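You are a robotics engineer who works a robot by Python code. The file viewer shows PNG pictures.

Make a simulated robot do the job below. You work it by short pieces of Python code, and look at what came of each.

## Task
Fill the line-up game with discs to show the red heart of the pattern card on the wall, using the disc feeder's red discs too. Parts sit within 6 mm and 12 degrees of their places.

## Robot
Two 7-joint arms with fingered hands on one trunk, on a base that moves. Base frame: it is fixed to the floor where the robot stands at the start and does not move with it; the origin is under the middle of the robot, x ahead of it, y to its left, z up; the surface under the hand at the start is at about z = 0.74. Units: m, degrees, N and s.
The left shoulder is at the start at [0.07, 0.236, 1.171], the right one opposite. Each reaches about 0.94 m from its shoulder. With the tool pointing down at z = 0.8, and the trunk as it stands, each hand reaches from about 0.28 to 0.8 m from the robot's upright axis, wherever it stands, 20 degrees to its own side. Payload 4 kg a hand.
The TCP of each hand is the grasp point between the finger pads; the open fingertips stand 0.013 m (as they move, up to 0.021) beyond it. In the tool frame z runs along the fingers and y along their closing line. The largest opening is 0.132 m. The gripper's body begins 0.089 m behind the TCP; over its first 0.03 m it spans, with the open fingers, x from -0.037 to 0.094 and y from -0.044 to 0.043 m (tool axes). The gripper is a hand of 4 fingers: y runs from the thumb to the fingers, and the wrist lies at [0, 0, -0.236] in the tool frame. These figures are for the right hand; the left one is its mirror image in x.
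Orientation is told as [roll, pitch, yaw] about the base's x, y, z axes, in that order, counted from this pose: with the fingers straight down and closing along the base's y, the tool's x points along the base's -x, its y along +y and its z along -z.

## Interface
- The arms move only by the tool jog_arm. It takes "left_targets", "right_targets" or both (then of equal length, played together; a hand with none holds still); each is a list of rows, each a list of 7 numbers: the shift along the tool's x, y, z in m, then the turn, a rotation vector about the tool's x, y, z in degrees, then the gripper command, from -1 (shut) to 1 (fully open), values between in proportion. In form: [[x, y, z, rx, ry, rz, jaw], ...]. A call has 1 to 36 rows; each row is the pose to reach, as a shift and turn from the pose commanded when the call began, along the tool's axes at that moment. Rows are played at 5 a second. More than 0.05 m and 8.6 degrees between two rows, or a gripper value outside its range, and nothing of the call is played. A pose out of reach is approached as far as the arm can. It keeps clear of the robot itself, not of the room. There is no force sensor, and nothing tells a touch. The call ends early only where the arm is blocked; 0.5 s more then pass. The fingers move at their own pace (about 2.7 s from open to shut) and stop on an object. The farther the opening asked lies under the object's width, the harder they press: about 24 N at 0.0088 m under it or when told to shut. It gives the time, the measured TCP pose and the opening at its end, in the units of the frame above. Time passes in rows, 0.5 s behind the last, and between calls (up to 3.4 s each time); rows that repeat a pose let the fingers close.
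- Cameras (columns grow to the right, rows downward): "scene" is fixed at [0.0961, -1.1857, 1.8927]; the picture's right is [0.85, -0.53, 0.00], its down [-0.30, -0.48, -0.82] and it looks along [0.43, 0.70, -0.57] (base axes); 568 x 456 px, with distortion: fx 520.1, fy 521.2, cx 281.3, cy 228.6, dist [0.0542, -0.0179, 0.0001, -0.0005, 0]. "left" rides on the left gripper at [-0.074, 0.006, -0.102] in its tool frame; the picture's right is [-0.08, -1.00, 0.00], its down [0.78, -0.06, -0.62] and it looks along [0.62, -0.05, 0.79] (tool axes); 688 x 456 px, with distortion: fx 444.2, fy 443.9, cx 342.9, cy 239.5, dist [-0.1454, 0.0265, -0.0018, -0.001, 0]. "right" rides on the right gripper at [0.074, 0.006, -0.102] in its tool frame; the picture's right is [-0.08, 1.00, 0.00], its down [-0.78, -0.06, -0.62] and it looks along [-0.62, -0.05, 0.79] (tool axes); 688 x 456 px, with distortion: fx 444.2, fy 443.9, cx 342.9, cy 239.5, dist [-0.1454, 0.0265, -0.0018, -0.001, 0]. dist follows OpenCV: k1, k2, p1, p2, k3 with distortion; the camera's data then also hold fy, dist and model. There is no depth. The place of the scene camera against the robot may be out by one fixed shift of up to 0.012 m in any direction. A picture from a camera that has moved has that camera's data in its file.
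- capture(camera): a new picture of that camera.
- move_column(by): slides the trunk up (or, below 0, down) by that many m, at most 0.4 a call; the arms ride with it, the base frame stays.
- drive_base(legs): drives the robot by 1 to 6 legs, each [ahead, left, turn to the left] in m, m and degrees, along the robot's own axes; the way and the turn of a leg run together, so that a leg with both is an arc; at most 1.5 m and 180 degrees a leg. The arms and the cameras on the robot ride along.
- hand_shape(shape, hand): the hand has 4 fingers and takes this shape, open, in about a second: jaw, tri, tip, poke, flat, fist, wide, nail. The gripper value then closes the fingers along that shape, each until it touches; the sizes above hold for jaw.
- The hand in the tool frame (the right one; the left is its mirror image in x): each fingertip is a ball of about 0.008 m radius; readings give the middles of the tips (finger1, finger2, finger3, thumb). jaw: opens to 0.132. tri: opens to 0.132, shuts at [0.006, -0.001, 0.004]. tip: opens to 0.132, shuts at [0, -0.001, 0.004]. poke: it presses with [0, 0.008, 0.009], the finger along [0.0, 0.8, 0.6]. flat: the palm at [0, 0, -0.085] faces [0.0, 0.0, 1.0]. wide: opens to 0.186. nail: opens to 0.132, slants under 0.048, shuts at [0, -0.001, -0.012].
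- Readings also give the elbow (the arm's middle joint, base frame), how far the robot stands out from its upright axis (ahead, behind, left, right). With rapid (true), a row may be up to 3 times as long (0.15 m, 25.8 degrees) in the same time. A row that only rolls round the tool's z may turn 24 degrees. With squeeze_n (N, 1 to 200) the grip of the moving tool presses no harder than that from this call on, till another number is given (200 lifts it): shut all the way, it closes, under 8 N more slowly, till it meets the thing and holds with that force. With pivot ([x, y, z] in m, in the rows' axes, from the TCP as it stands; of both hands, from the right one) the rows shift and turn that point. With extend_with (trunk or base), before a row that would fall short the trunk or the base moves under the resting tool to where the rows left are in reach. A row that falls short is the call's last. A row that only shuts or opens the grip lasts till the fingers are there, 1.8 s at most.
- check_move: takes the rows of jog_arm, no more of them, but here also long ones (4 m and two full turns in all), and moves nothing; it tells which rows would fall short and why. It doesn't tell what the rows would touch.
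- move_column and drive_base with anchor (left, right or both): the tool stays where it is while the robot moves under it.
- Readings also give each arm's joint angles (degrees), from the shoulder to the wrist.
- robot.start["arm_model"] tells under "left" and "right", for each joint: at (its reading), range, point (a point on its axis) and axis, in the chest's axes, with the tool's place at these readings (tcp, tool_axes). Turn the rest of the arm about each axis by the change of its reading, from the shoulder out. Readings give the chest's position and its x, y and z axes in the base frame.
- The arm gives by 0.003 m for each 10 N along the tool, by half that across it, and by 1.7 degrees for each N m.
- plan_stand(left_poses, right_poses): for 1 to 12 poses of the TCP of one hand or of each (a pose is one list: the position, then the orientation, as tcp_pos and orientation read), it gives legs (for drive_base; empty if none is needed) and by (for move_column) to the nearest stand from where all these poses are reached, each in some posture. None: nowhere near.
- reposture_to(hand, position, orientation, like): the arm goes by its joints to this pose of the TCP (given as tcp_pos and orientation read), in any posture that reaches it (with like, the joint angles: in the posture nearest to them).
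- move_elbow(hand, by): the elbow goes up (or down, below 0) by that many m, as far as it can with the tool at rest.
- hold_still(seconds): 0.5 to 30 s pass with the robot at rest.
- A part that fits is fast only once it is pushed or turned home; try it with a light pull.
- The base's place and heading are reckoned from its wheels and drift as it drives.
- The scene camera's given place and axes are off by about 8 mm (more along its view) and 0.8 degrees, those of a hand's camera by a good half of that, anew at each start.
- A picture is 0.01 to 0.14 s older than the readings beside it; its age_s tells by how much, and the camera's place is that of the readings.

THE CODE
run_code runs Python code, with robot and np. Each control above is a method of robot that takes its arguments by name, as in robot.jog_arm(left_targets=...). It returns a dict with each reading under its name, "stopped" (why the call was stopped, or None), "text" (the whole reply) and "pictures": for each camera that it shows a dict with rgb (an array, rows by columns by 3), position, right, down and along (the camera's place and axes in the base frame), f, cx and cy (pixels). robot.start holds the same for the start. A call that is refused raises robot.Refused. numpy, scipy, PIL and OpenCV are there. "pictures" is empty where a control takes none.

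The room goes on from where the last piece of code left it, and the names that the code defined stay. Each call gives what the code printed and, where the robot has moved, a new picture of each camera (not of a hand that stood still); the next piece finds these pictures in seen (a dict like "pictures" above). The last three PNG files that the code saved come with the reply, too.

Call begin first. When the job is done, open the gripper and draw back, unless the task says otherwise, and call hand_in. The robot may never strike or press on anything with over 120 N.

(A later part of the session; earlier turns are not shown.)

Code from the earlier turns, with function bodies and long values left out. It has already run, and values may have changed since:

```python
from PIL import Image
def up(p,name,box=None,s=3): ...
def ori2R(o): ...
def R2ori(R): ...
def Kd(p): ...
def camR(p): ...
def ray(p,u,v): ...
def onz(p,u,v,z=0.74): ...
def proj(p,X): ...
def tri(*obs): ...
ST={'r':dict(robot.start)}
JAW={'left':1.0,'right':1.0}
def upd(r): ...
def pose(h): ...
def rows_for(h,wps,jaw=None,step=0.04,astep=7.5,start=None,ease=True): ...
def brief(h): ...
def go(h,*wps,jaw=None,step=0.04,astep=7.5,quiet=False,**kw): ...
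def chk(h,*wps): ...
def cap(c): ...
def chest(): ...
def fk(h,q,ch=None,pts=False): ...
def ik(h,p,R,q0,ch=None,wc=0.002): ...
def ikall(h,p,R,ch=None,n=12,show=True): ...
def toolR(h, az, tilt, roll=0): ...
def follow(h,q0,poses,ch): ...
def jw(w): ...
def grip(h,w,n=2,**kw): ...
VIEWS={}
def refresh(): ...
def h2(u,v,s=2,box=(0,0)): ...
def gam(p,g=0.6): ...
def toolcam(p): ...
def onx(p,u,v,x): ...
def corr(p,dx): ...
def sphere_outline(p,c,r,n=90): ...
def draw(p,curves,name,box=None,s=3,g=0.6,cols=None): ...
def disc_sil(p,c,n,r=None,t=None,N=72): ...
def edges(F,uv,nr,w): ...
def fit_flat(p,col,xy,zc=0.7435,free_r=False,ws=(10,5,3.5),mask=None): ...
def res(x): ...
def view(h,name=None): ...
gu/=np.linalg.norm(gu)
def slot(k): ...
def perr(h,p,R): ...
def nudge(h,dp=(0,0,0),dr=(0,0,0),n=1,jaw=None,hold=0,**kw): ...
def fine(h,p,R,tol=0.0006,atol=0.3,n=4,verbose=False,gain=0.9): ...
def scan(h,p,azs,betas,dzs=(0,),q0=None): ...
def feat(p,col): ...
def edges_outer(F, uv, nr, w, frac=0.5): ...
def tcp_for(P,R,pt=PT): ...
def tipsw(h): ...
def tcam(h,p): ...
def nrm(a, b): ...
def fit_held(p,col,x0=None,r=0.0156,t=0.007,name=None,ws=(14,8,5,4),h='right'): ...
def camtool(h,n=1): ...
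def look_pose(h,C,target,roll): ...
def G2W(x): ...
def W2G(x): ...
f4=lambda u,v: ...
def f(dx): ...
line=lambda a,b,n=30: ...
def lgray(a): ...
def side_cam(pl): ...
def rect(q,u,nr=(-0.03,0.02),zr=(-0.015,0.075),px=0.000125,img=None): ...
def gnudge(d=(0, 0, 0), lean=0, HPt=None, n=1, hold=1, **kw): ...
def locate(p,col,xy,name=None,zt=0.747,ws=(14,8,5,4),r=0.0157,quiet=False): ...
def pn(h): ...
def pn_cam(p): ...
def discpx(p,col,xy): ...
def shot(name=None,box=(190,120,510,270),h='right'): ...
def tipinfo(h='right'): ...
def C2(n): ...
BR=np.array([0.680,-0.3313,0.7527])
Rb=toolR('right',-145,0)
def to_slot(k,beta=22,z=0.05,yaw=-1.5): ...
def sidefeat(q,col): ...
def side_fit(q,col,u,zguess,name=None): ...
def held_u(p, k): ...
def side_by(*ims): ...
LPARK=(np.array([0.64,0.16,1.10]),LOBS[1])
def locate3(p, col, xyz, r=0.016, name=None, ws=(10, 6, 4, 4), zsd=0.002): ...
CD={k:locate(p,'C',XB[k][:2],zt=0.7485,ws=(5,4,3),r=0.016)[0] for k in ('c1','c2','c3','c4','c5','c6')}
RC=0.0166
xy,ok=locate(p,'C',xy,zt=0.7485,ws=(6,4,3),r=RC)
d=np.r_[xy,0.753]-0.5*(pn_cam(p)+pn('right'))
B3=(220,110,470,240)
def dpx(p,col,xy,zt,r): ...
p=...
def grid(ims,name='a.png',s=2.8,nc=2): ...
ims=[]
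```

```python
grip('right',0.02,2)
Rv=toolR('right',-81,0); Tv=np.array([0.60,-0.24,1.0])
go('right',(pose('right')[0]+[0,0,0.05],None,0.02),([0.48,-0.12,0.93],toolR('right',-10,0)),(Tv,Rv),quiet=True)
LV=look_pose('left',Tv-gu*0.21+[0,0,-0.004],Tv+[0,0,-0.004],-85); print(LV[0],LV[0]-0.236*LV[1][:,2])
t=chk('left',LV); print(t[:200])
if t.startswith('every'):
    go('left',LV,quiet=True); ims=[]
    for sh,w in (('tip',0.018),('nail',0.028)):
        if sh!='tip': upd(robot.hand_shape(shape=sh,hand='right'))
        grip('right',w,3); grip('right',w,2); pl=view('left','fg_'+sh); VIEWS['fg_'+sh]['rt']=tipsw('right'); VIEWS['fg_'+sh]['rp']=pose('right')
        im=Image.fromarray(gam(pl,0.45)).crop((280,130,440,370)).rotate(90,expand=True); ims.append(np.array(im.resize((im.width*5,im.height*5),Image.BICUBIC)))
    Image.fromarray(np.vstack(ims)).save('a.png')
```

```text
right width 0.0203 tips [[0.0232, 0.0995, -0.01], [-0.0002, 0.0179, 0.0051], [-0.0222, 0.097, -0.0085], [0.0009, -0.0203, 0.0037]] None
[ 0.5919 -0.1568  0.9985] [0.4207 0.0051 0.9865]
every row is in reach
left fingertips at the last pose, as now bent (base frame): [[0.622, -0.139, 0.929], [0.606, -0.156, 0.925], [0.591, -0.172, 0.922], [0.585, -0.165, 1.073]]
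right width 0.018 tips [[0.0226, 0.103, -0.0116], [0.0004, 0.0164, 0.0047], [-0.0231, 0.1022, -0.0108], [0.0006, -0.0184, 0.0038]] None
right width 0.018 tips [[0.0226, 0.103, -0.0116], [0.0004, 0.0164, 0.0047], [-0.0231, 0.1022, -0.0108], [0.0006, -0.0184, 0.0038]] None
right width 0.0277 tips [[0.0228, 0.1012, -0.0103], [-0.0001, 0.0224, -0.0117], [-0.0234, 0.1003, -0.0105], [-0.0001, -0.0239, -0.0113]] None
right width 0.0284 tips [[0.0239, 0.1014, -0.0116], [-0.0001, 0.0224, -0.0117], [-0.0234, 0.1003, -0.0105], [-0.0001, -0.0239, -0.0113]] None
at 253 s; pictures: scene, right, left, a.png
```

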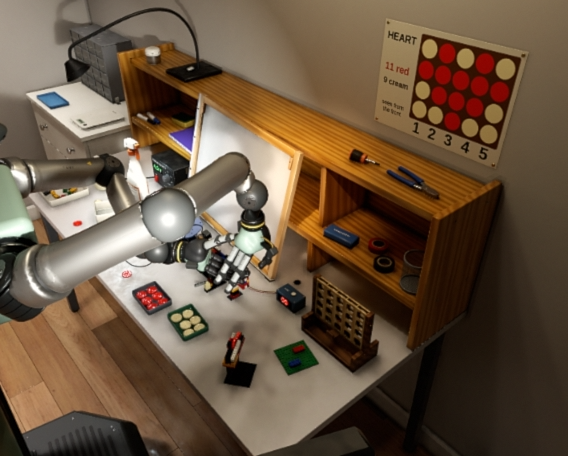

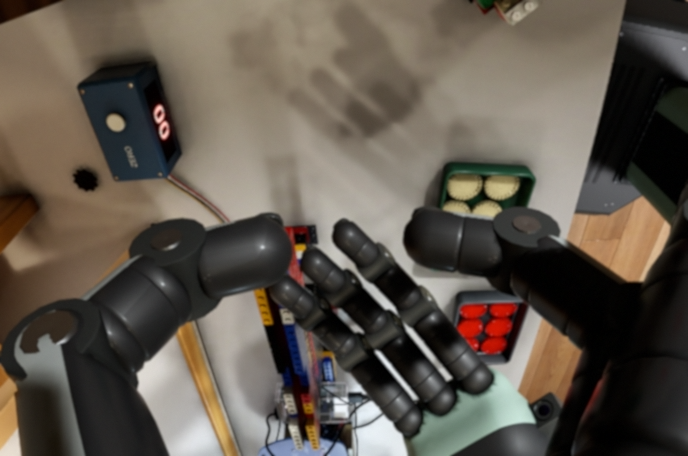

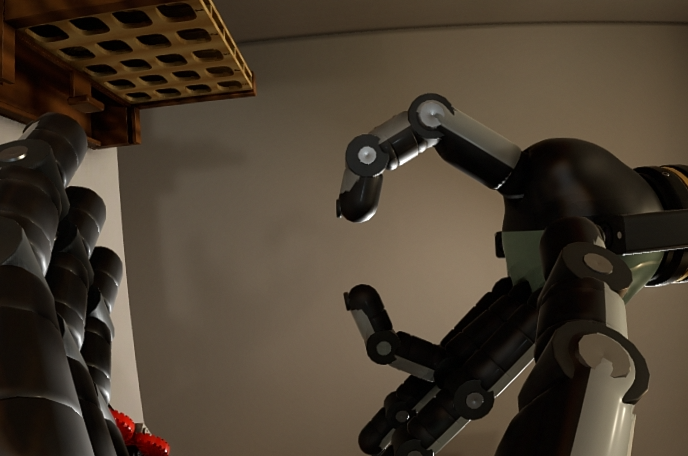

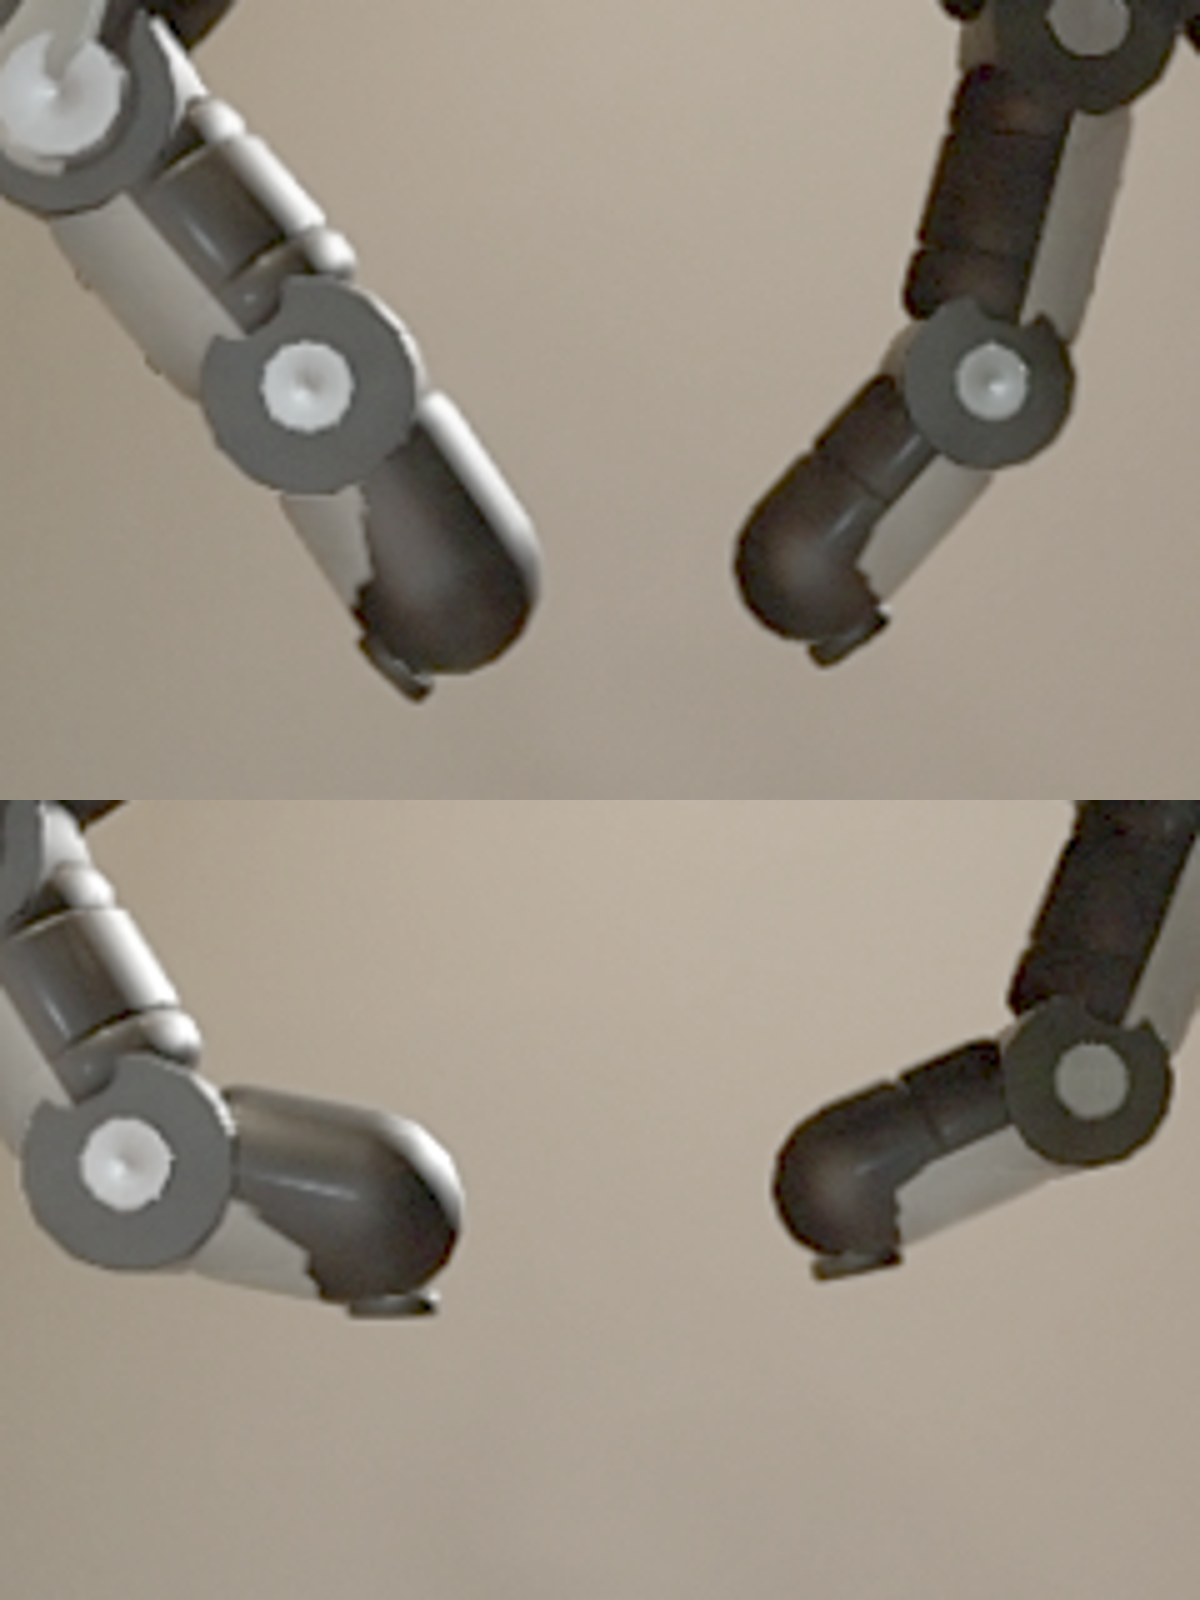

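```python
go('left',LPARK,quiet=True)
upd(robot.hand_shape(shape='tip',hand='right')); JAW['right']=1.0
Rt=toolR('right',4.5,0); PN=np.array([0.0,-0.0015,0.0138])
go('right',([0.52,-0.14,0.96],toolR('right',-20,5)),(tcp_for([0.45,-0.075,0.83],toolR('right',4.5,12),PN),toolR('right',4.5,12)),jaw=jw(0.06),quiet=True)
p=view('right','t9')
for k in CD: CD[k]=locate(p,'C',CD[k]+([0.007,0] if k=='c5' else [0.003,0] if k=='c2' else [0,-0.004] if k=='c6' else [0,0.003] if k=='c4' else 0),zt=0.749,ws=(9,5,4,3),r=RC)[0]
def ringpx(p,xy,z,r=None):
    t=np.linspace(0,6.28,60); return proj(p,np.r_[xy[:2],z]+(r or RC)*np.c_[np.cos(t),np.sin(t),0*t])
draw(p,[ringpx(p,CD[k],0.749) for k in CD],'a.png',(180,40,510,280),3);
```

```text
!! None err [0.0013 0.0001 0.004 ] 0.21013938089132028
9.0]
right_width: 0.0284
right_shape: nail
right_fingertips: [[0.0239, 0.1014, -0.0116], [-0.0001, 0.0224, -0.0117], [-0.0234, 0.1003, -0.0105], [-0.0001, -0.0239, -0.0113]]
right_joint angles: [124.1, 29.0, -125.9, 85.0, -74.9, 30.7, -48.3]
right_elbow: [0.3429, -0.3793, 1.3508]
left joints allow a turn about the tool's z of: [70.0, -280.0]
trunk travel left (down, up): [-0.668, 0.272]
robot x, y, heading: [-0.0004, 0.0042, -0.1]
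stands out: [0.678, 0.288, 0.63, 0.466]
chest position: [0.0045, 0.0001, 1.1885]
chest axes: [[1.0, 0.0001, -0.0037], [-0.0001, 1.0, -0.0006], [0.0037, 0.0006, 1.0]]
  disc C [ 0.47  -0.038] res 0.29 n 92 colour 0.42 True
  disc C [ 0.478  -0.0753] res 0.32 n 83 colour 0.44 True
  disc C [ 0.4762 -0.1114] res 0.53 n 96 colour 0.43 True
  disc C [ 0.434  -0.0354] res 0.24 n 70 colour 0.46 True
  disc C [ 0.446  -0.0777] res 0.16 n 84 colour 0.48 True
  disc C [ 0.4408 -0.1152] res 0.35 n 73 colour 0.46 True
at 261 s; pictures: scene, right, left, a.png
```

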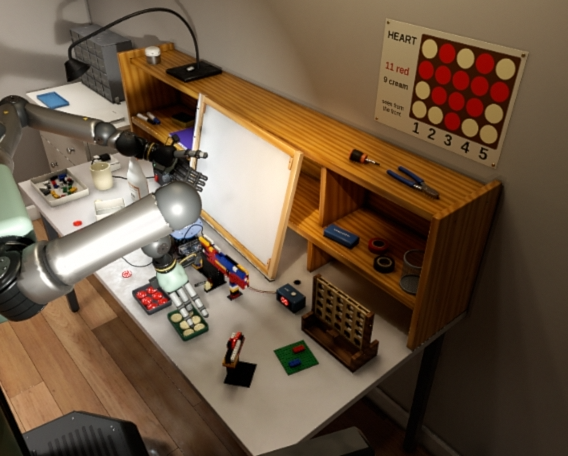

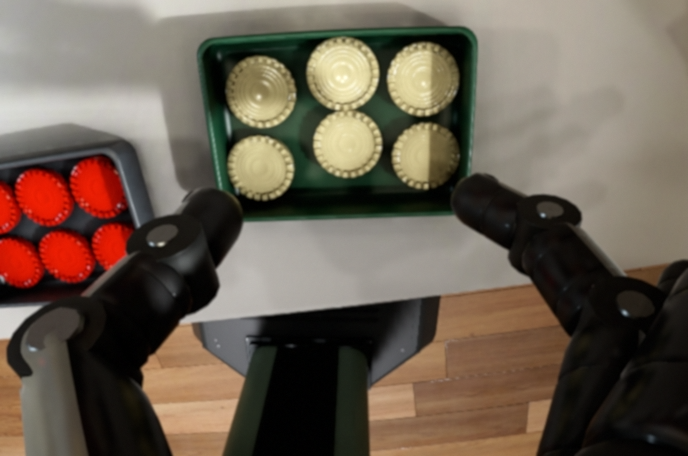

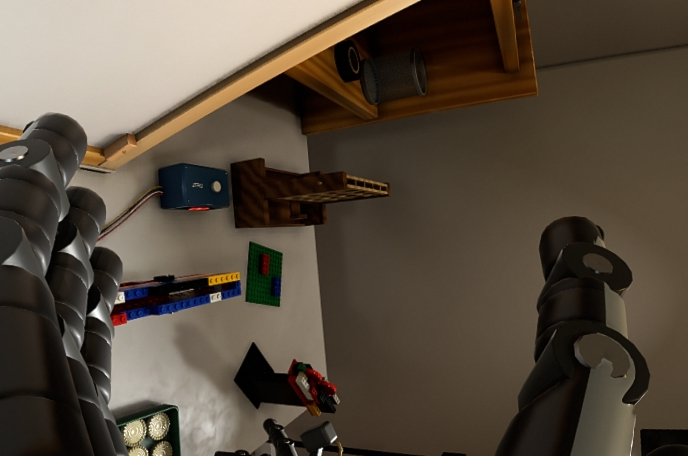

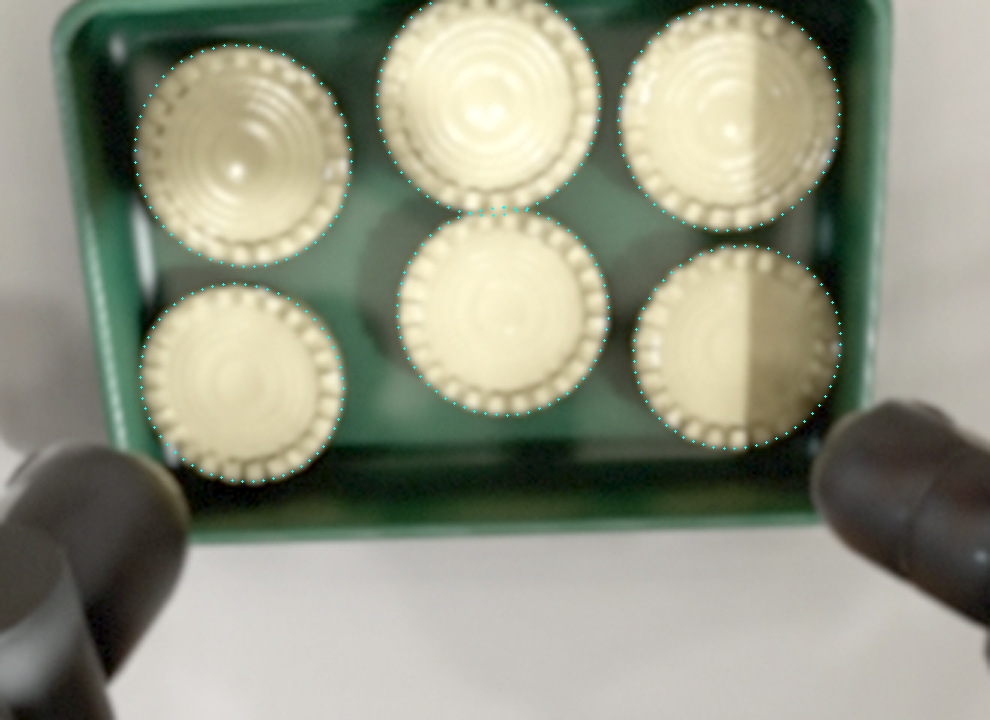

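```python
def intool(p,col,guess_tool,zt_tool,r=None):
    # centre of the disc's top face in the tool frame, given that the face lies at tool z = zt_tool (tool upright)
    t=tcam(p['h'],p); q=dict(t); Fl=np.diag([1,-1,-1.])  # flip so that z is up
    q['position']=Fl@t['position']; q['right'],q['down'],q['along']=(Fl@camR(t)).T
    x,ok=locate(q,col,[guess_tool[0],-guess_tool[1]],zt=-zt_tool,ws=(10,6,4,3),r=r or RC,quiet=True)
    return np.array([x[0],-x[1]]),ok,ringpx(q,x,-zt_tool,r)
xy=CD['c5']
go('right',(tcp_for([*xy,0.775],Rt,PN),Rt,0.015),jaw=jw(0.020),quiet=True); grip('right',0.020,1,squeeze_n=3)
p=view('right'); xy,ok=locate(p,'C',xy,zt=0.749,ws=(8,5,4,3),r=RC)
d=np.r_[xy,0.753]-pn_cam(p); nudge('right',d,n=4,hold=1)
p=view('right'); xy,ok=locate(p,'C',xy,zt=0.749,ws=(8,5,4,3),r=RC); print(pn_cam(p),pn('right'))
d=np.r_[xy,0.749]-pn_cam(p); nudge('right',d,n=2,hold=1); ims=[]; B3=(220,130,470,270)
for dz in (-0.0025,-0.002):
    nudge('right',[0,0,dz],hold=1); p=view('right','t6'); print(pn_cam(p)); tipinfo()
    c,ok,rg=intool(p,'C',[0,-0.001],0.0118); print('in tool',c,ok)
    ims.append(draw(p,[rg,proj(tcam('right',p),[[0,y,0.0118] for y in np.linspace(-0.02,0.02,21)])],None,B3,3,cols=[(0,255,255),(255,0,255)]))
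Image.fromarray(np.hstack(ims)).save('a.png')
```

```text
right width 0.0203 tips [[0.0231, 0.1015, -0.0096], [0.0, 0.0157, 0.0051], [-0.0229, 0.1019, -0.0114], [0.0007, -0.0184, 0.0026]] None
  disc C [ 0.4466 -0.0754] res 0.45 n 66 colour 0.42 True
  disc C [ 0.4467 -0.0773] res 0.51 n 47 colour 0.36 True
[ 0.4456 -0.0773  0.7539] [ 0.4453 -0.0771  0.7555]
[ 0.4464 -0.0775  0.7476]
   w 0.0213 sep 0.0367 f [-0.0006  0.0183  0.0046] t [ 0.0007 -0.0184  0.0026] spare 0.0999 pn [ 0.4487 -0.0778  0.7494]
in tool [-0.0008 -0.0013] True
[ 0.4469 -0.0774  0.7471]
   w 0.0194 sep 0.0356 f [0.0001 0.0171 0.005 ] t [ 0.0005 -0.0185  0.0046] spare 0.0999 pn [ 0.4491 -0.0777  0.7489]
in tool [-0.0013 -0.0013] True
at 266 s; pictures: scene, right, a.png
```

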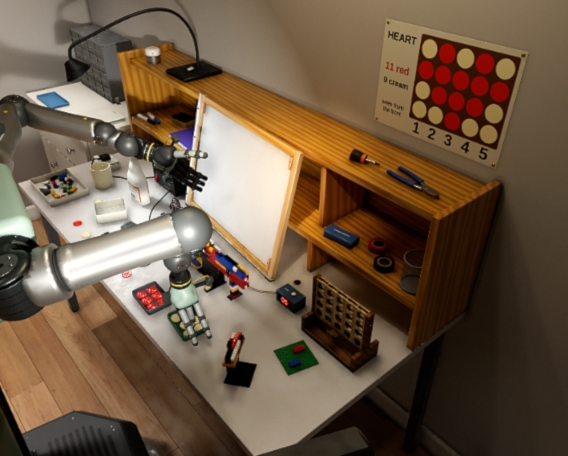

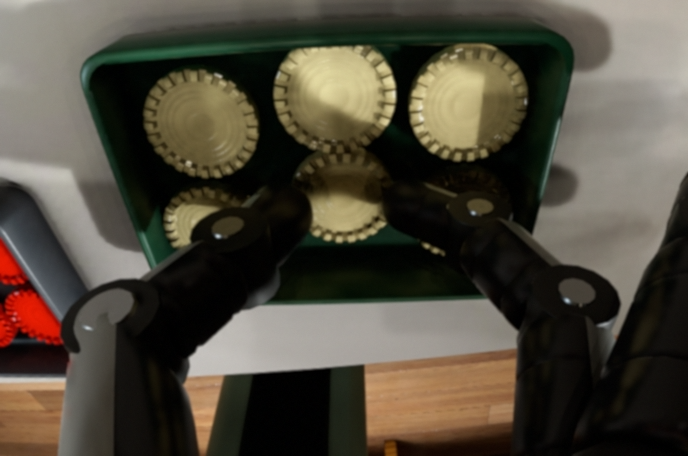

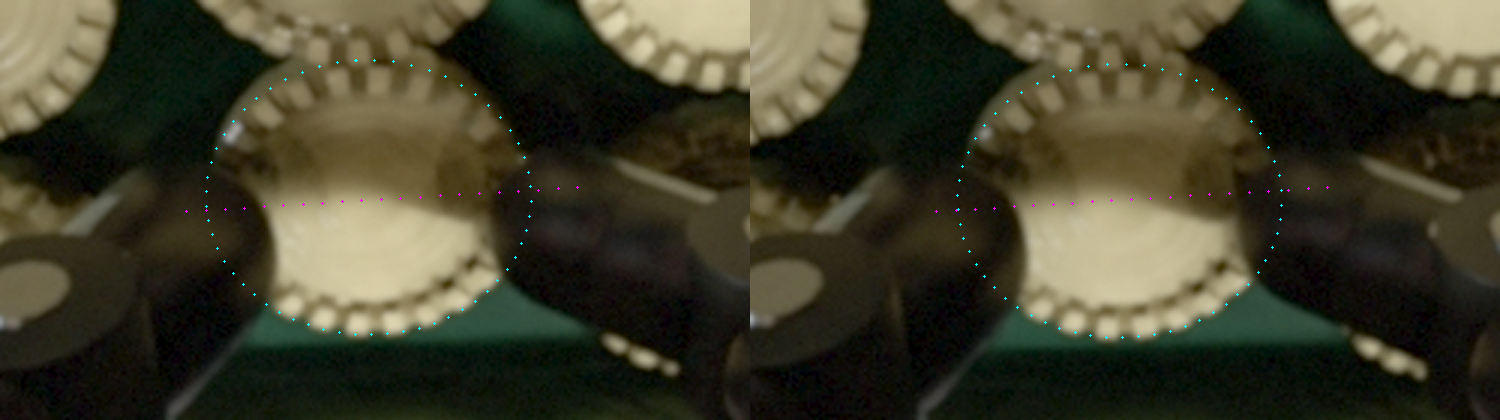

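```python
ims=[]
grip('right',0.0,2,squeeze_n=3); tipinfo(); ims.append(shot(box=B3))
grip('right',0.0,2); tipinfo(); ims.append(shot(box=B3))
nudge('right',[0,0,0.009],n=5,hold=1); tipinfo(); ims.append(shot('t7',B3))
nudge('right',[0,0,0.008],n=2,hold=2); tipinfo(); ims.append(shot('t8',B3))
grid(ims,s=2.4)
```

```text
right width 0.008 tips [[0.0236, 0.0987, -0.0088], [0.0002, 0.0159, 0.0058], [-0.0238, 0.1034, -0.0128], [0.0, -0.0147, 0.0054]] None
   w 0.008 sep 0.0306 f [0.0002 0.0159 0.0058] t [ 0.     -0.0147  0.0054] spare 0.0987 pn [ 0.4482 -0.0774  0.7501]
right width 0.0105 tips [[0.0227, 0.0951, -0.0068], [0.0002, 0.0159, 0.0058], [-0.0228, 0.0922, -0.0044], [-0.0005, -0.0145, 0.0045]] None
   w 0.0105 sep 0.0304 f [0.0002 0.0159 0.0058] t [-0.0005 -0.0145  0.0045] spare 0.0951 pn [ 0.4482 -0.0774  0.7497]
   w 0.0099 sep 0.0304 f [0.0002 0.0159 0.0058] t [-0.0005 -0.0145  0.0045] spare 0.0915 pn [ 0.4487 -0.078   0.7557]
   w 0.0098 sep 0.0304 f [0.0002 0.0159 0.0058] t [-0.0005 -0.0145  0.0045] spare 0.091 pn [ 0.4488 -0.0776  0.7627]
at 270 s; pictures: scene, right, a.png
```

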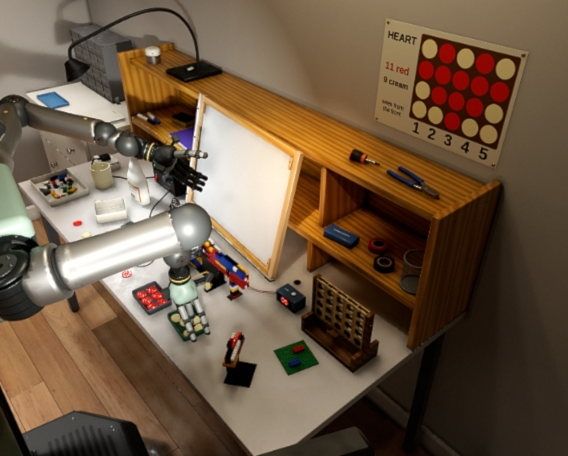

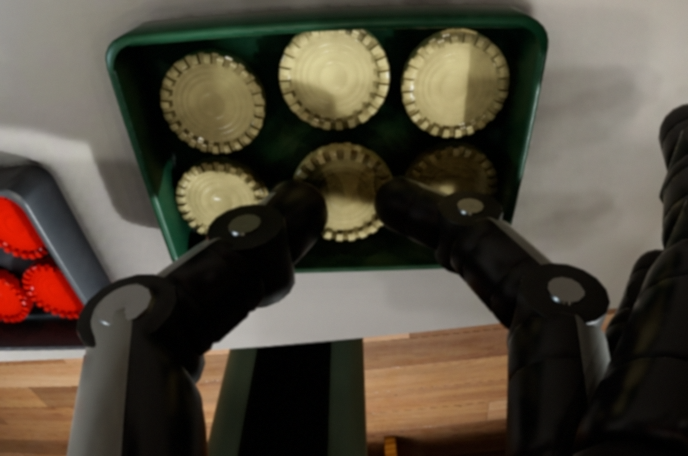

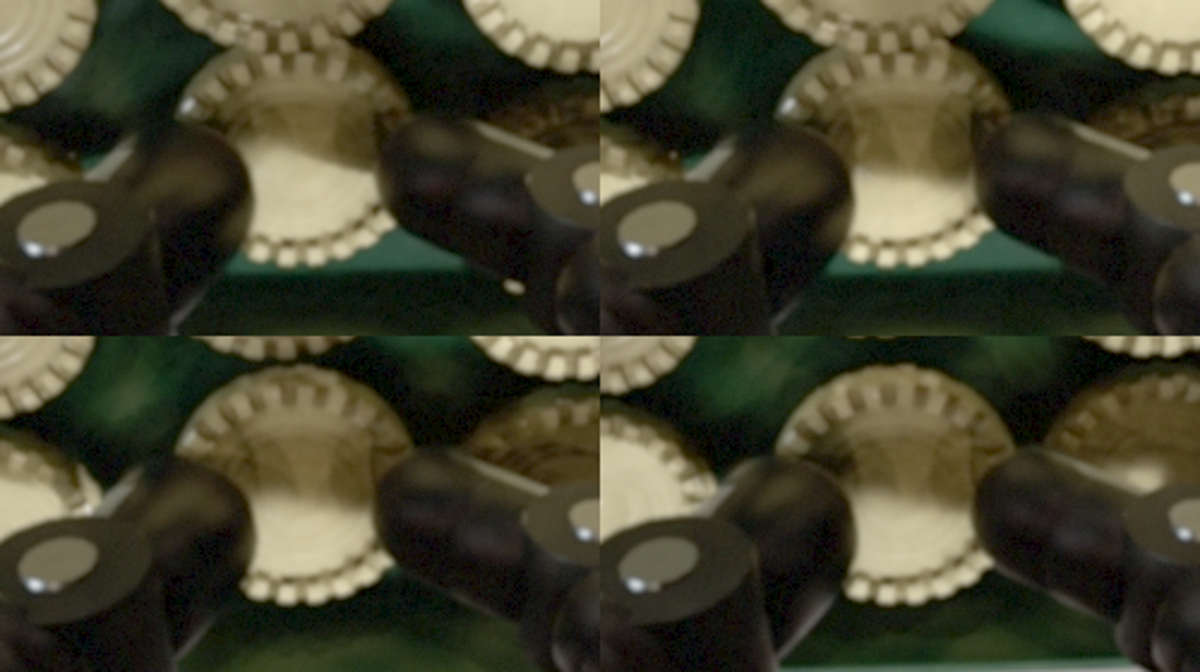

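```python
PD=np.array([0.0,0.0005,0.0188])   # underside of a nail-held disc
def carry_to_brick():
    p0,R_=pose('right'); az0=np.degrees(np.arctan2(R_[1,0],R_[0,0]))
    wps=[([p0[0],p0[1],0.825],R_,0.015),([0.485,-0.12,0.825],toolR('right',(az0-122)/2,0)),([0.50,-0.135,0.825],toolR('right',-122,0)),([0.60,-0.20,0.825],None),([0.66,-0.27,0.82],toolR('right',-130,0)),(tcp_for(BR+[0,0,0.022],Rb,PD),Rb,0.015)]
    t=chk('right',*wps); assert t.startswith('every'),t
    go('right',*wps,step=0.022,astep=7.5,quiet=True); tipinfo()
carry_to_brick()
p=view('right','b1')
def brickpx(p,B=None):
    B=BR if B is None else B; a=np.radians(-4.5); e1=np.array([np.cos(a),np.sin(a),0]); e2=np.array([-e1[1],e1[0],0])
    c=[B+0.016*i*e1+0.008*j*e2 for i,j in ((1,1),(1,-1),(-1,-1),(-1,1))]
    return proj(p,np.concatenate([np.linspace(c[i],c[(i+1)%4],12) for i in range(4)]))
draw(p,[brickpx(p)],'a.png',(200,50,490,260),3);
```

```text
Traceback (most recent call last):
  File "code77", line 8, in <module>
    carry_to_brick()
    ~~~~~~~~~~~~~~^^
  File "code77", line 7, in carry_to_brick
    go('right',*wps,step=0.022,astep=7.5,quiet=True); tipinfo()
    ~~^^^^^^^^^^^^^^^^^^^^^^^^^^^^^^^^^^^^^^^^^^^^^^
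  File "code3", line 27, in go
    assert len(rows)<=36,len(rows)
           ^^^^^^^^^^^^^
AssertionError: 38
at 270 s; pictures: scene
```

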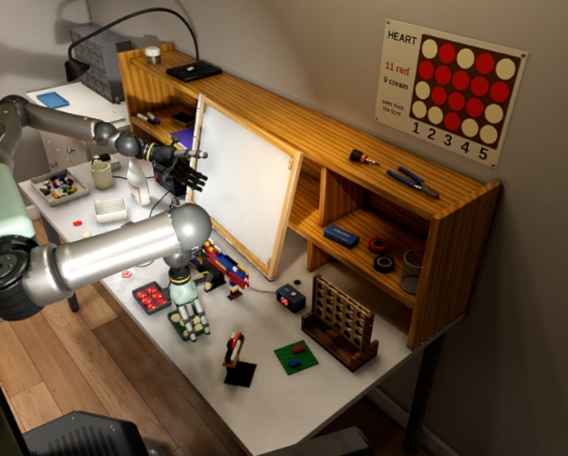

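```python
def held_ok(h='right',lo=0.026):
    T=np.array(ST['r'][h+'_fingertips']); return T[1,1]-T[3,1]>lo
def carry_to_brick():
    p0,R_=pose('right'); az0=np.degrees(np.arctan2(R_[1,0],R_[0,0]))
    if az0>100: az0-=360
    w1=[([p0[0],p0[1],0.825],R_,0.015),([0.485,-0.12,0.825],toolR('right',(az0-122)/2,0)),([0.50,-0.135,0.825],toolR('right',-122,0))]
    w2=[([0.60,-0.20,0.825],toolR('right',-122,0)),([0.66,-0.27,0.82],toolR('right',-130,0)),(tcp_for(BR+[0,0,0.022],Rb,PD),Rb,0.015)]
    t=chk('right',*w1,*w2); assert t.startswith('every'),t
    go('right',*w1,step=0.022,astep=7.5,quiet=True); assert held_ok(),'lost'
    go('right',*w2,step=0.022,astep=7.5,quiet=True); tipinfo(); assert held_ok(),'lost'
def brickpx(p,B=None):
    B=BR if B is None else B; a=np.radians(-4.5); e1=np.array([np.cos(a),np.sin(a),0]); e2=np.array([-e1[1],e1[0],0])
    c=[B+0.016*i*e1+0.008*j*e2 for i,j in ((1,1),(1,-1),(-1,-1),(-1,1))]
    return proj(p,np.concatenate([np.linspace(c[i],c[(i+1)%4],12) for i in range(4)]))
carry_to_brick()
p=view('right','b1')
draw(p,[brickpx(p)],'a.png',(200,50,490,260),3);
```

```text
w 0.0095 sep 0.0293 f [-0.0007  0.0148  0.0063] t [-0.0005 -0.0145  0.0045] spare 0.091 pn [ 0.6804 -0.3335  0.7764]
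at 279 s; pictures: scene, right, a.png
```

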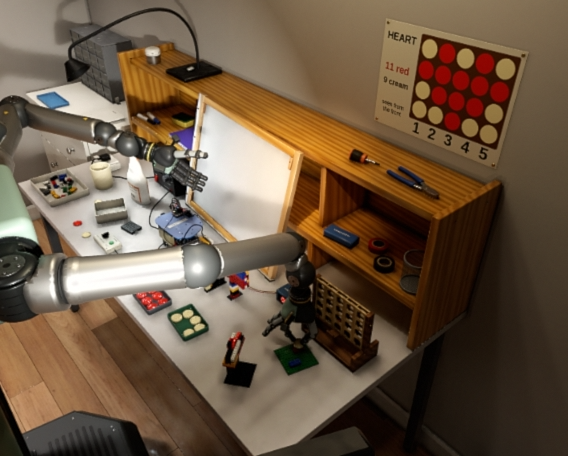

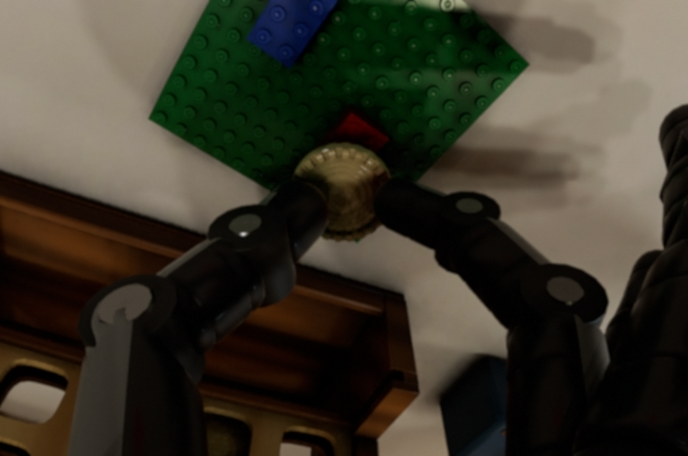

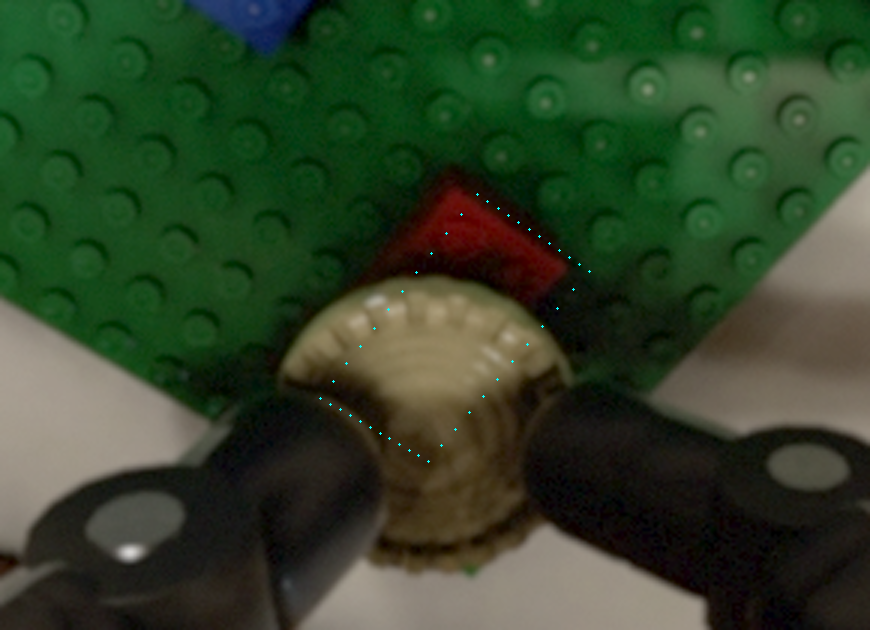

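```python
BR=np.array([0.6812,-0.333,0.7535])
def pt(h,P): p,R=pose(h); return p+R@P
d=BR+[0,0,0.0005]-pt('right',PD); nudge('right',d,n=5,hold=1); tipinfo(); print(pt('right',PD))
p=view('right','b2'); c,ok,rg=intool(p,'C',[0,-0.001],0.0118); print(c,ok)
nudge('right',jaw=jw(0.044),hold=5); tipinfo()
PN=np.array([0.0,-0.001,0.0045]); BETA=25; Rq=toolR('right',-145,-BETA)
go('right',(pose('right')[0]+[0,0,0.006],None),(tcp_for(BR+[0,0,0.018],Rq,PN),Rq),step=0.01,astep=7,quiet=True)
p=view('right','b3'); x,e,rg=locate3(p,'C',[*BR[:2],0.761],r=RC,ws=(14,8,5,4,4),zsd=0.003); print(x,e,pn_cam(p),pn('right'))
print('old',locate3(VIEWS['b4'],'C',[0.686,-0.336,0.761],r=RC,zsd=0.003)[:2],pn_cam(VIEWS['b4']))
draw(p,[rg],'a.png',(230,100,460,250),3);
```

```text
w 0.0094 sep 0.0293 f [-0.0007  0.0148  0.0063] t [-0.0005 -0.0145  0.0045] spare 0.091 pn [ 0.6817 -0.3332  0.7609]
[ 0.6806 -0.3315  0.7559]
  disc C [-0.0002  0.0015] res 0.58 n 20 colour 0.15 False
[-0.0002 -0.0015] False
   w 0.0436 sep 0.0609 f [0.     0.0299 0.0053] t [ 0.0001 -0.031   0.0043] spare 0.0998 pn [ 0.6816 -0.3334  0.7606]
[ 0.6882 -0.3332  0.7588] 0.7463814162297425 [ 0.6833 -0.3349  0.771 ] [ 0.6815 -0.3354  0.772 ]
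old (array([ 0.6867, -0.3362,  0.7585]), 0.9677721313416335) [ 0.6864 -0.3361  0.7551]
at 284 s; pictures: scene, right, a.png
```

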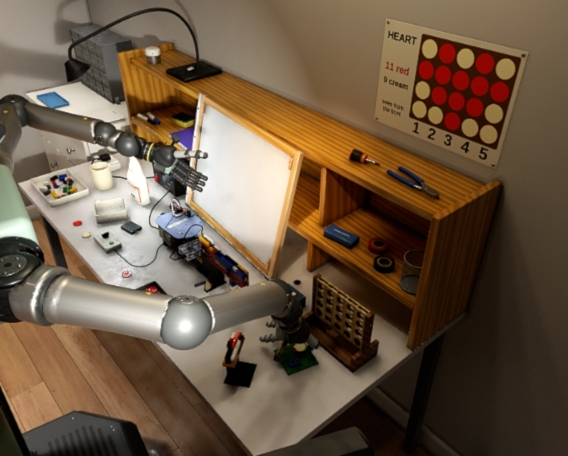

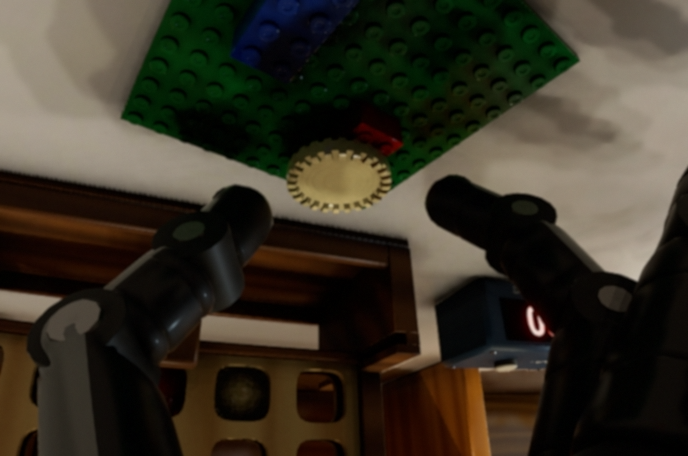

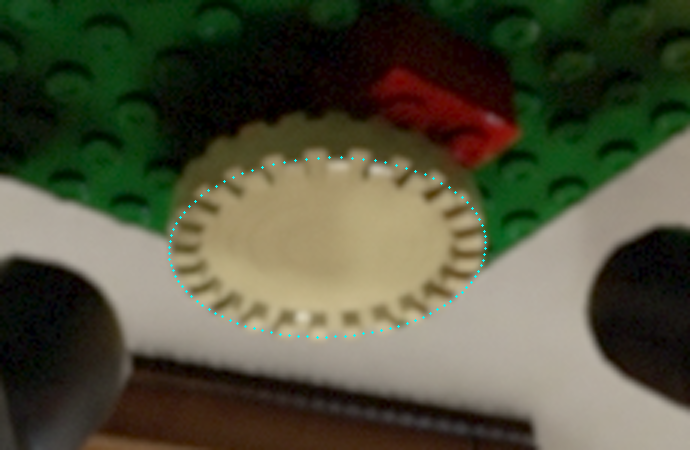

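```python
ZB=0.7625
def azv(az): return np.array([np.cos(np.radians(az)),np.sin(np.radians(az)),0])
def pnm(p): return 0.5*(pn_cam(p)+pn(p['h']))
def rim_grip(col,xy,off=0.0015,r=0.0161):
    global PN
    PN=np.array([0.0,-0.001,0.0045]); ims=[]
    p=view('right'); xy,ok=locate(p,col,xy,zt=ZB,r=r); assert ok
    d=np.r_[xy,ZB-0.0035]+azv(-145)*off-pn_cam(p); d[2]=ZB-0.0035-pnm(p)[2]; nudge('right',d,n=3,hold=1)
    p=view('right','b4'); xy,ok=locate(p,col,xy,zt=ZB,r=r); e=np.r_[xy,ZB-0.0035]+azv(-145)*off-pn_cam(p); e[2]=ZB-0.0035-pnm(p)[2]; print('  err',e,'px',proj(p,np.r_[xy,ZB]))
    if np.linalg.norm(e)>0.002:
        nudge('right',e*0.8,hold=1); p=view('right','b4'); xy,ok=locate(p,col,xy,zt=ZB,r=r); print('  err',np.r_[xy,ZB-0.0035]+azv(-145)*off-pnm(p),'px',proj(p,np.r_[xy,ZB]))
    ims.append(gam(p,0.55)[120:270,220:470])
    nudge('right',jaw=-1.0,hold=3,squeeze_n=3); nudge('right',hold=2); tipinfo()
    nudge('right',[0,0,0.010],n=2,hold=1); upd(robot.hold_still(seconds=2)); tipinfo(); ims.append(shot('h5',(220,120,470,270)))
    return ims
ims=rim_grip('C',[0.682,-0.336]); grid(ims,s=2.6)
```

```text
disc C [ 0.6834 -0.3362] res 0.98 n 58 colour 0.53 True
  disc C [ 0.6809 -0.3378] res 1.27 n 58 colour 0.53 True
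  err [-0.0012 -0.0017 -0.0001] px [[341.3725 221.6317]]
  disc C [ 0.6843 -0.3373] res 0.79 n 58 colour 0.5 True
  err [ 0.0022  0.     -0.0006] px [[341.2986 223.8143]]
   w 0.0269 sep 0.0445 f [-0.0005  0.0224  0.0047] t [ 0.0007 -0.0221  0.0034] spare 0.0928 pn [ 0.6809 -0.3375  0.7593]
   w 0.0269 sep 0.0445 f [-0.0005  0.0224  0.0047] t [ 0.0007 -0.0221  0.0034] spare 0.0908 pn [ 0.6805 -0.3379  0.7694]
at 291 s; pictures: scene, right, a.png
```

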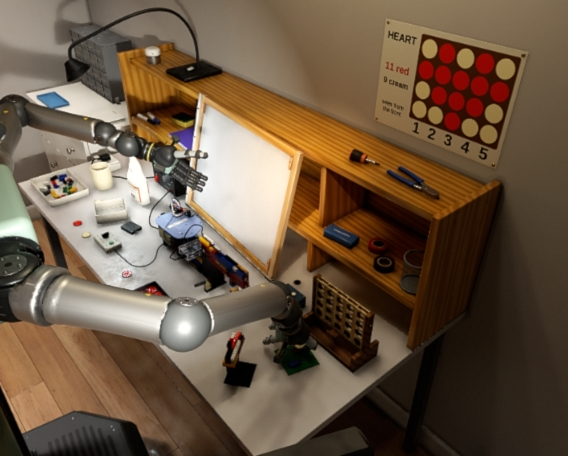

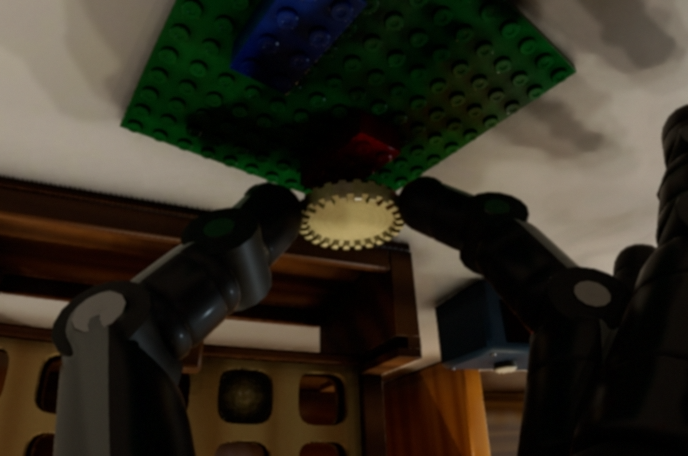

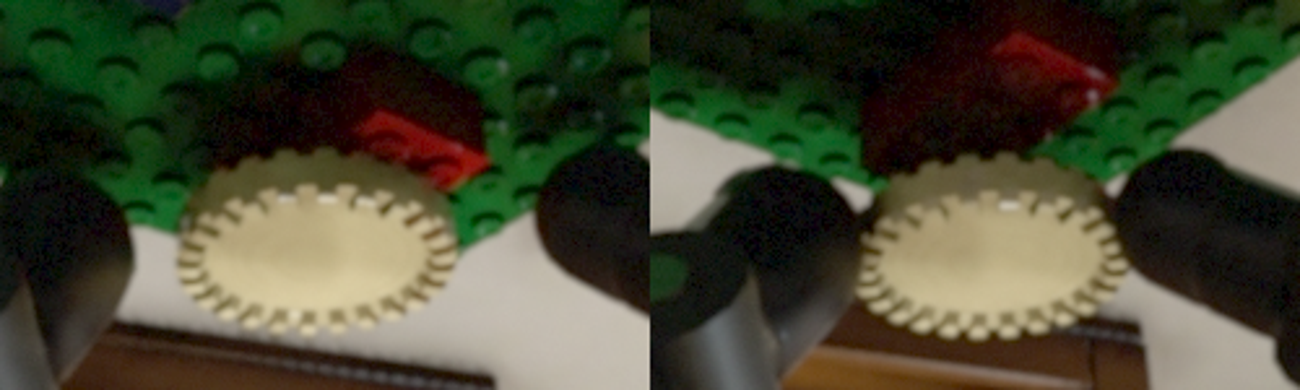

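```python
def held_fit(p,col,beta,r=0.0161,x0=(0.0,-0.001,0.002)):
    # top-face centre of the held disc in the tool frame (face tilted by beta), from the outline
    t=tcam('right',p); n=nrm(beta,0); M=np.array([[n[2],0,-n[0]],[0,-1,0],-n])  # rows: toward camera side, -y, up
    q=dict(t); q['position']=M@t['position']; q['right'],q['down'],q['along']=(M@camR(t)).T
    x,e,rg=locate3(q,col,M@np.array(x0),r=r,ws=(12,8,5,4,4),zsd=0.02)
    rel=x-M@np.array([0,-0.001,0.0045]); return rel-[0,0,0.0035],e,rg
for n,b in (('m2',22),): print(n,held_fit(VIEWS[n],'C',b)[:2])
ims=[]
for i in range(3):
    p=view('right','h6'); rel,e,rg=held_fit(p,'C',25); print(rel,e); tipinfo(); ims.append(draw(p,[rg],None,(250,140,450,270),3))
    if i<2: upd(robot.hold_still(seconds=6))
Image.fromarray(np.hstack([ims[0],ims[2]])).save('a.png')
```

```text
m2 (array([ 0.0039, -0.0012,  0.0014]), 0.59025826213435)
[-0.0099 -0.0018 -0.003 ] 0.7288855574795295
   w 0.0269 sep 0.0445 f [-0.0005  0.0224  0.0047] t [ 0.0007 -0.0221  0.0034] spare 0.0908 pn [ 0.6805 -0.3379  0.7694]
[-0.0098 -0.0018 -0.003 ] 0.6448270680098596
   w 0.0269 sep 0.0445 f [-0.0005  0.0224  0.0047] t [ 0.0007 -0.0221  0.0034] spare 0.0908 pn [ 0.6805 -0.3379  0.7694]
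[-0.0099 -0.0017 -0.003 ] 0.6967858377241867
   w 0.0269 sep 0.0445 f [-0.0005  0.0224  0.0047] t [ 0.0007 -0.0221  0.0034] spare 0.0908 pn [ 0.6805 -0.3379  0.7694]
at 303 s; pictures: scene, a.png
```

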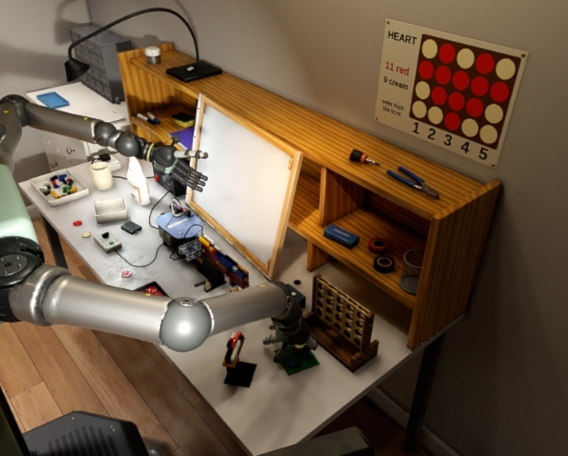

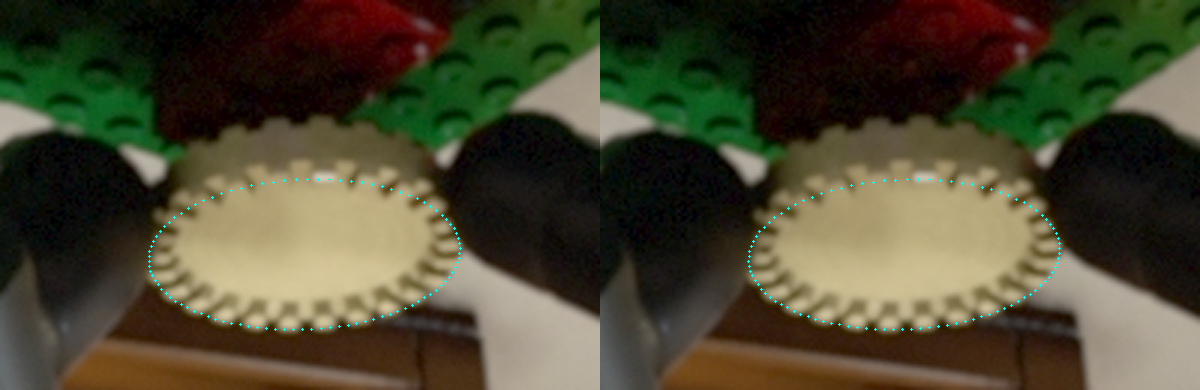

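```python
nudge('right',[0,0,-0.0095],n=3,hold=1); nudge('right',jaw=jw(0.044),hold=5)
p=view('right'); print(held_fit(p,'C',25)[:2])
def rim_grip(col,xy,off=0.002,r=0.0161,beta=25):
    global PN
    PN=np.array([0.0,-0.001,0.0045]); ims=[]
    for it in range(4):
        p=view('right','b4'); x,e,rg=locate3(p,col,[*xy,ZB],r=r,ws=(14,8,5,4,4),zsd=0.0012); xy=x[:2]
        d=x-[0,0,0.0035]+azv(-145)*off-pn_cam(p); print('  disc',x,round(e,2),'err',d,'px',rg.mean(0),np.ptp(rg[:,0]).round(1))
        assert e<1.6 and np.linalg.norm(d)<0.03
        if np.linalg.norm(d)<0.0017: break
        nudge('right',d*(1 if it==0 else 0.7),n=3 if np.linalg.norm(d)>0.006 else 1,hold=1)
    ims.append(draw(p,[rg],None,(220,120,470,270),2))
    nudge('right',jaw=-1.0,hold=3,squeeze_n=3); nudge('right',hold=2)
    nudge('right',[0,0,0.010],n=2,hold=3); tipinfo(); p=view('right','h5'); rel,e,rg=held_fit(p,col,beta,r); print('  in hand',rel,round(e,2))
    ims.append(draw(p,[rg],None,(220,120,470,270),2))
    return ims,rel
ZB=0.7617
ims,rel=rim_grip('C',[0.686,-0.335]); grid(ims,s=1.3)
```

```text
(array([-0.0063, -0.0017, -0.003 ]), 0.8741124442996204)
  disc [ 0.6839 -0.3322  0.7605] 0.78 err [ 0.0025  0.0039 -0.003 ] px [350.3412 219.9502] 106.1
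  disc [ 0.6853 -0.3298  0.7601] 0.68 err [ 0.0011  0.0012 -0.0001] px [345.6046 224.1871] 109.2
   w 0.0269 sep 0.0473 f [-0.0001  0.0228  0.005 ] t [ 0.0002 -0.0245  0.0041] spare 0.0913 pn [ 0.6834 -0.3336  0.7675]
  in hand [-0.0029 -0.0011  0.0007] 0.77
at 310 s; pictures: scene, right, a.png
```

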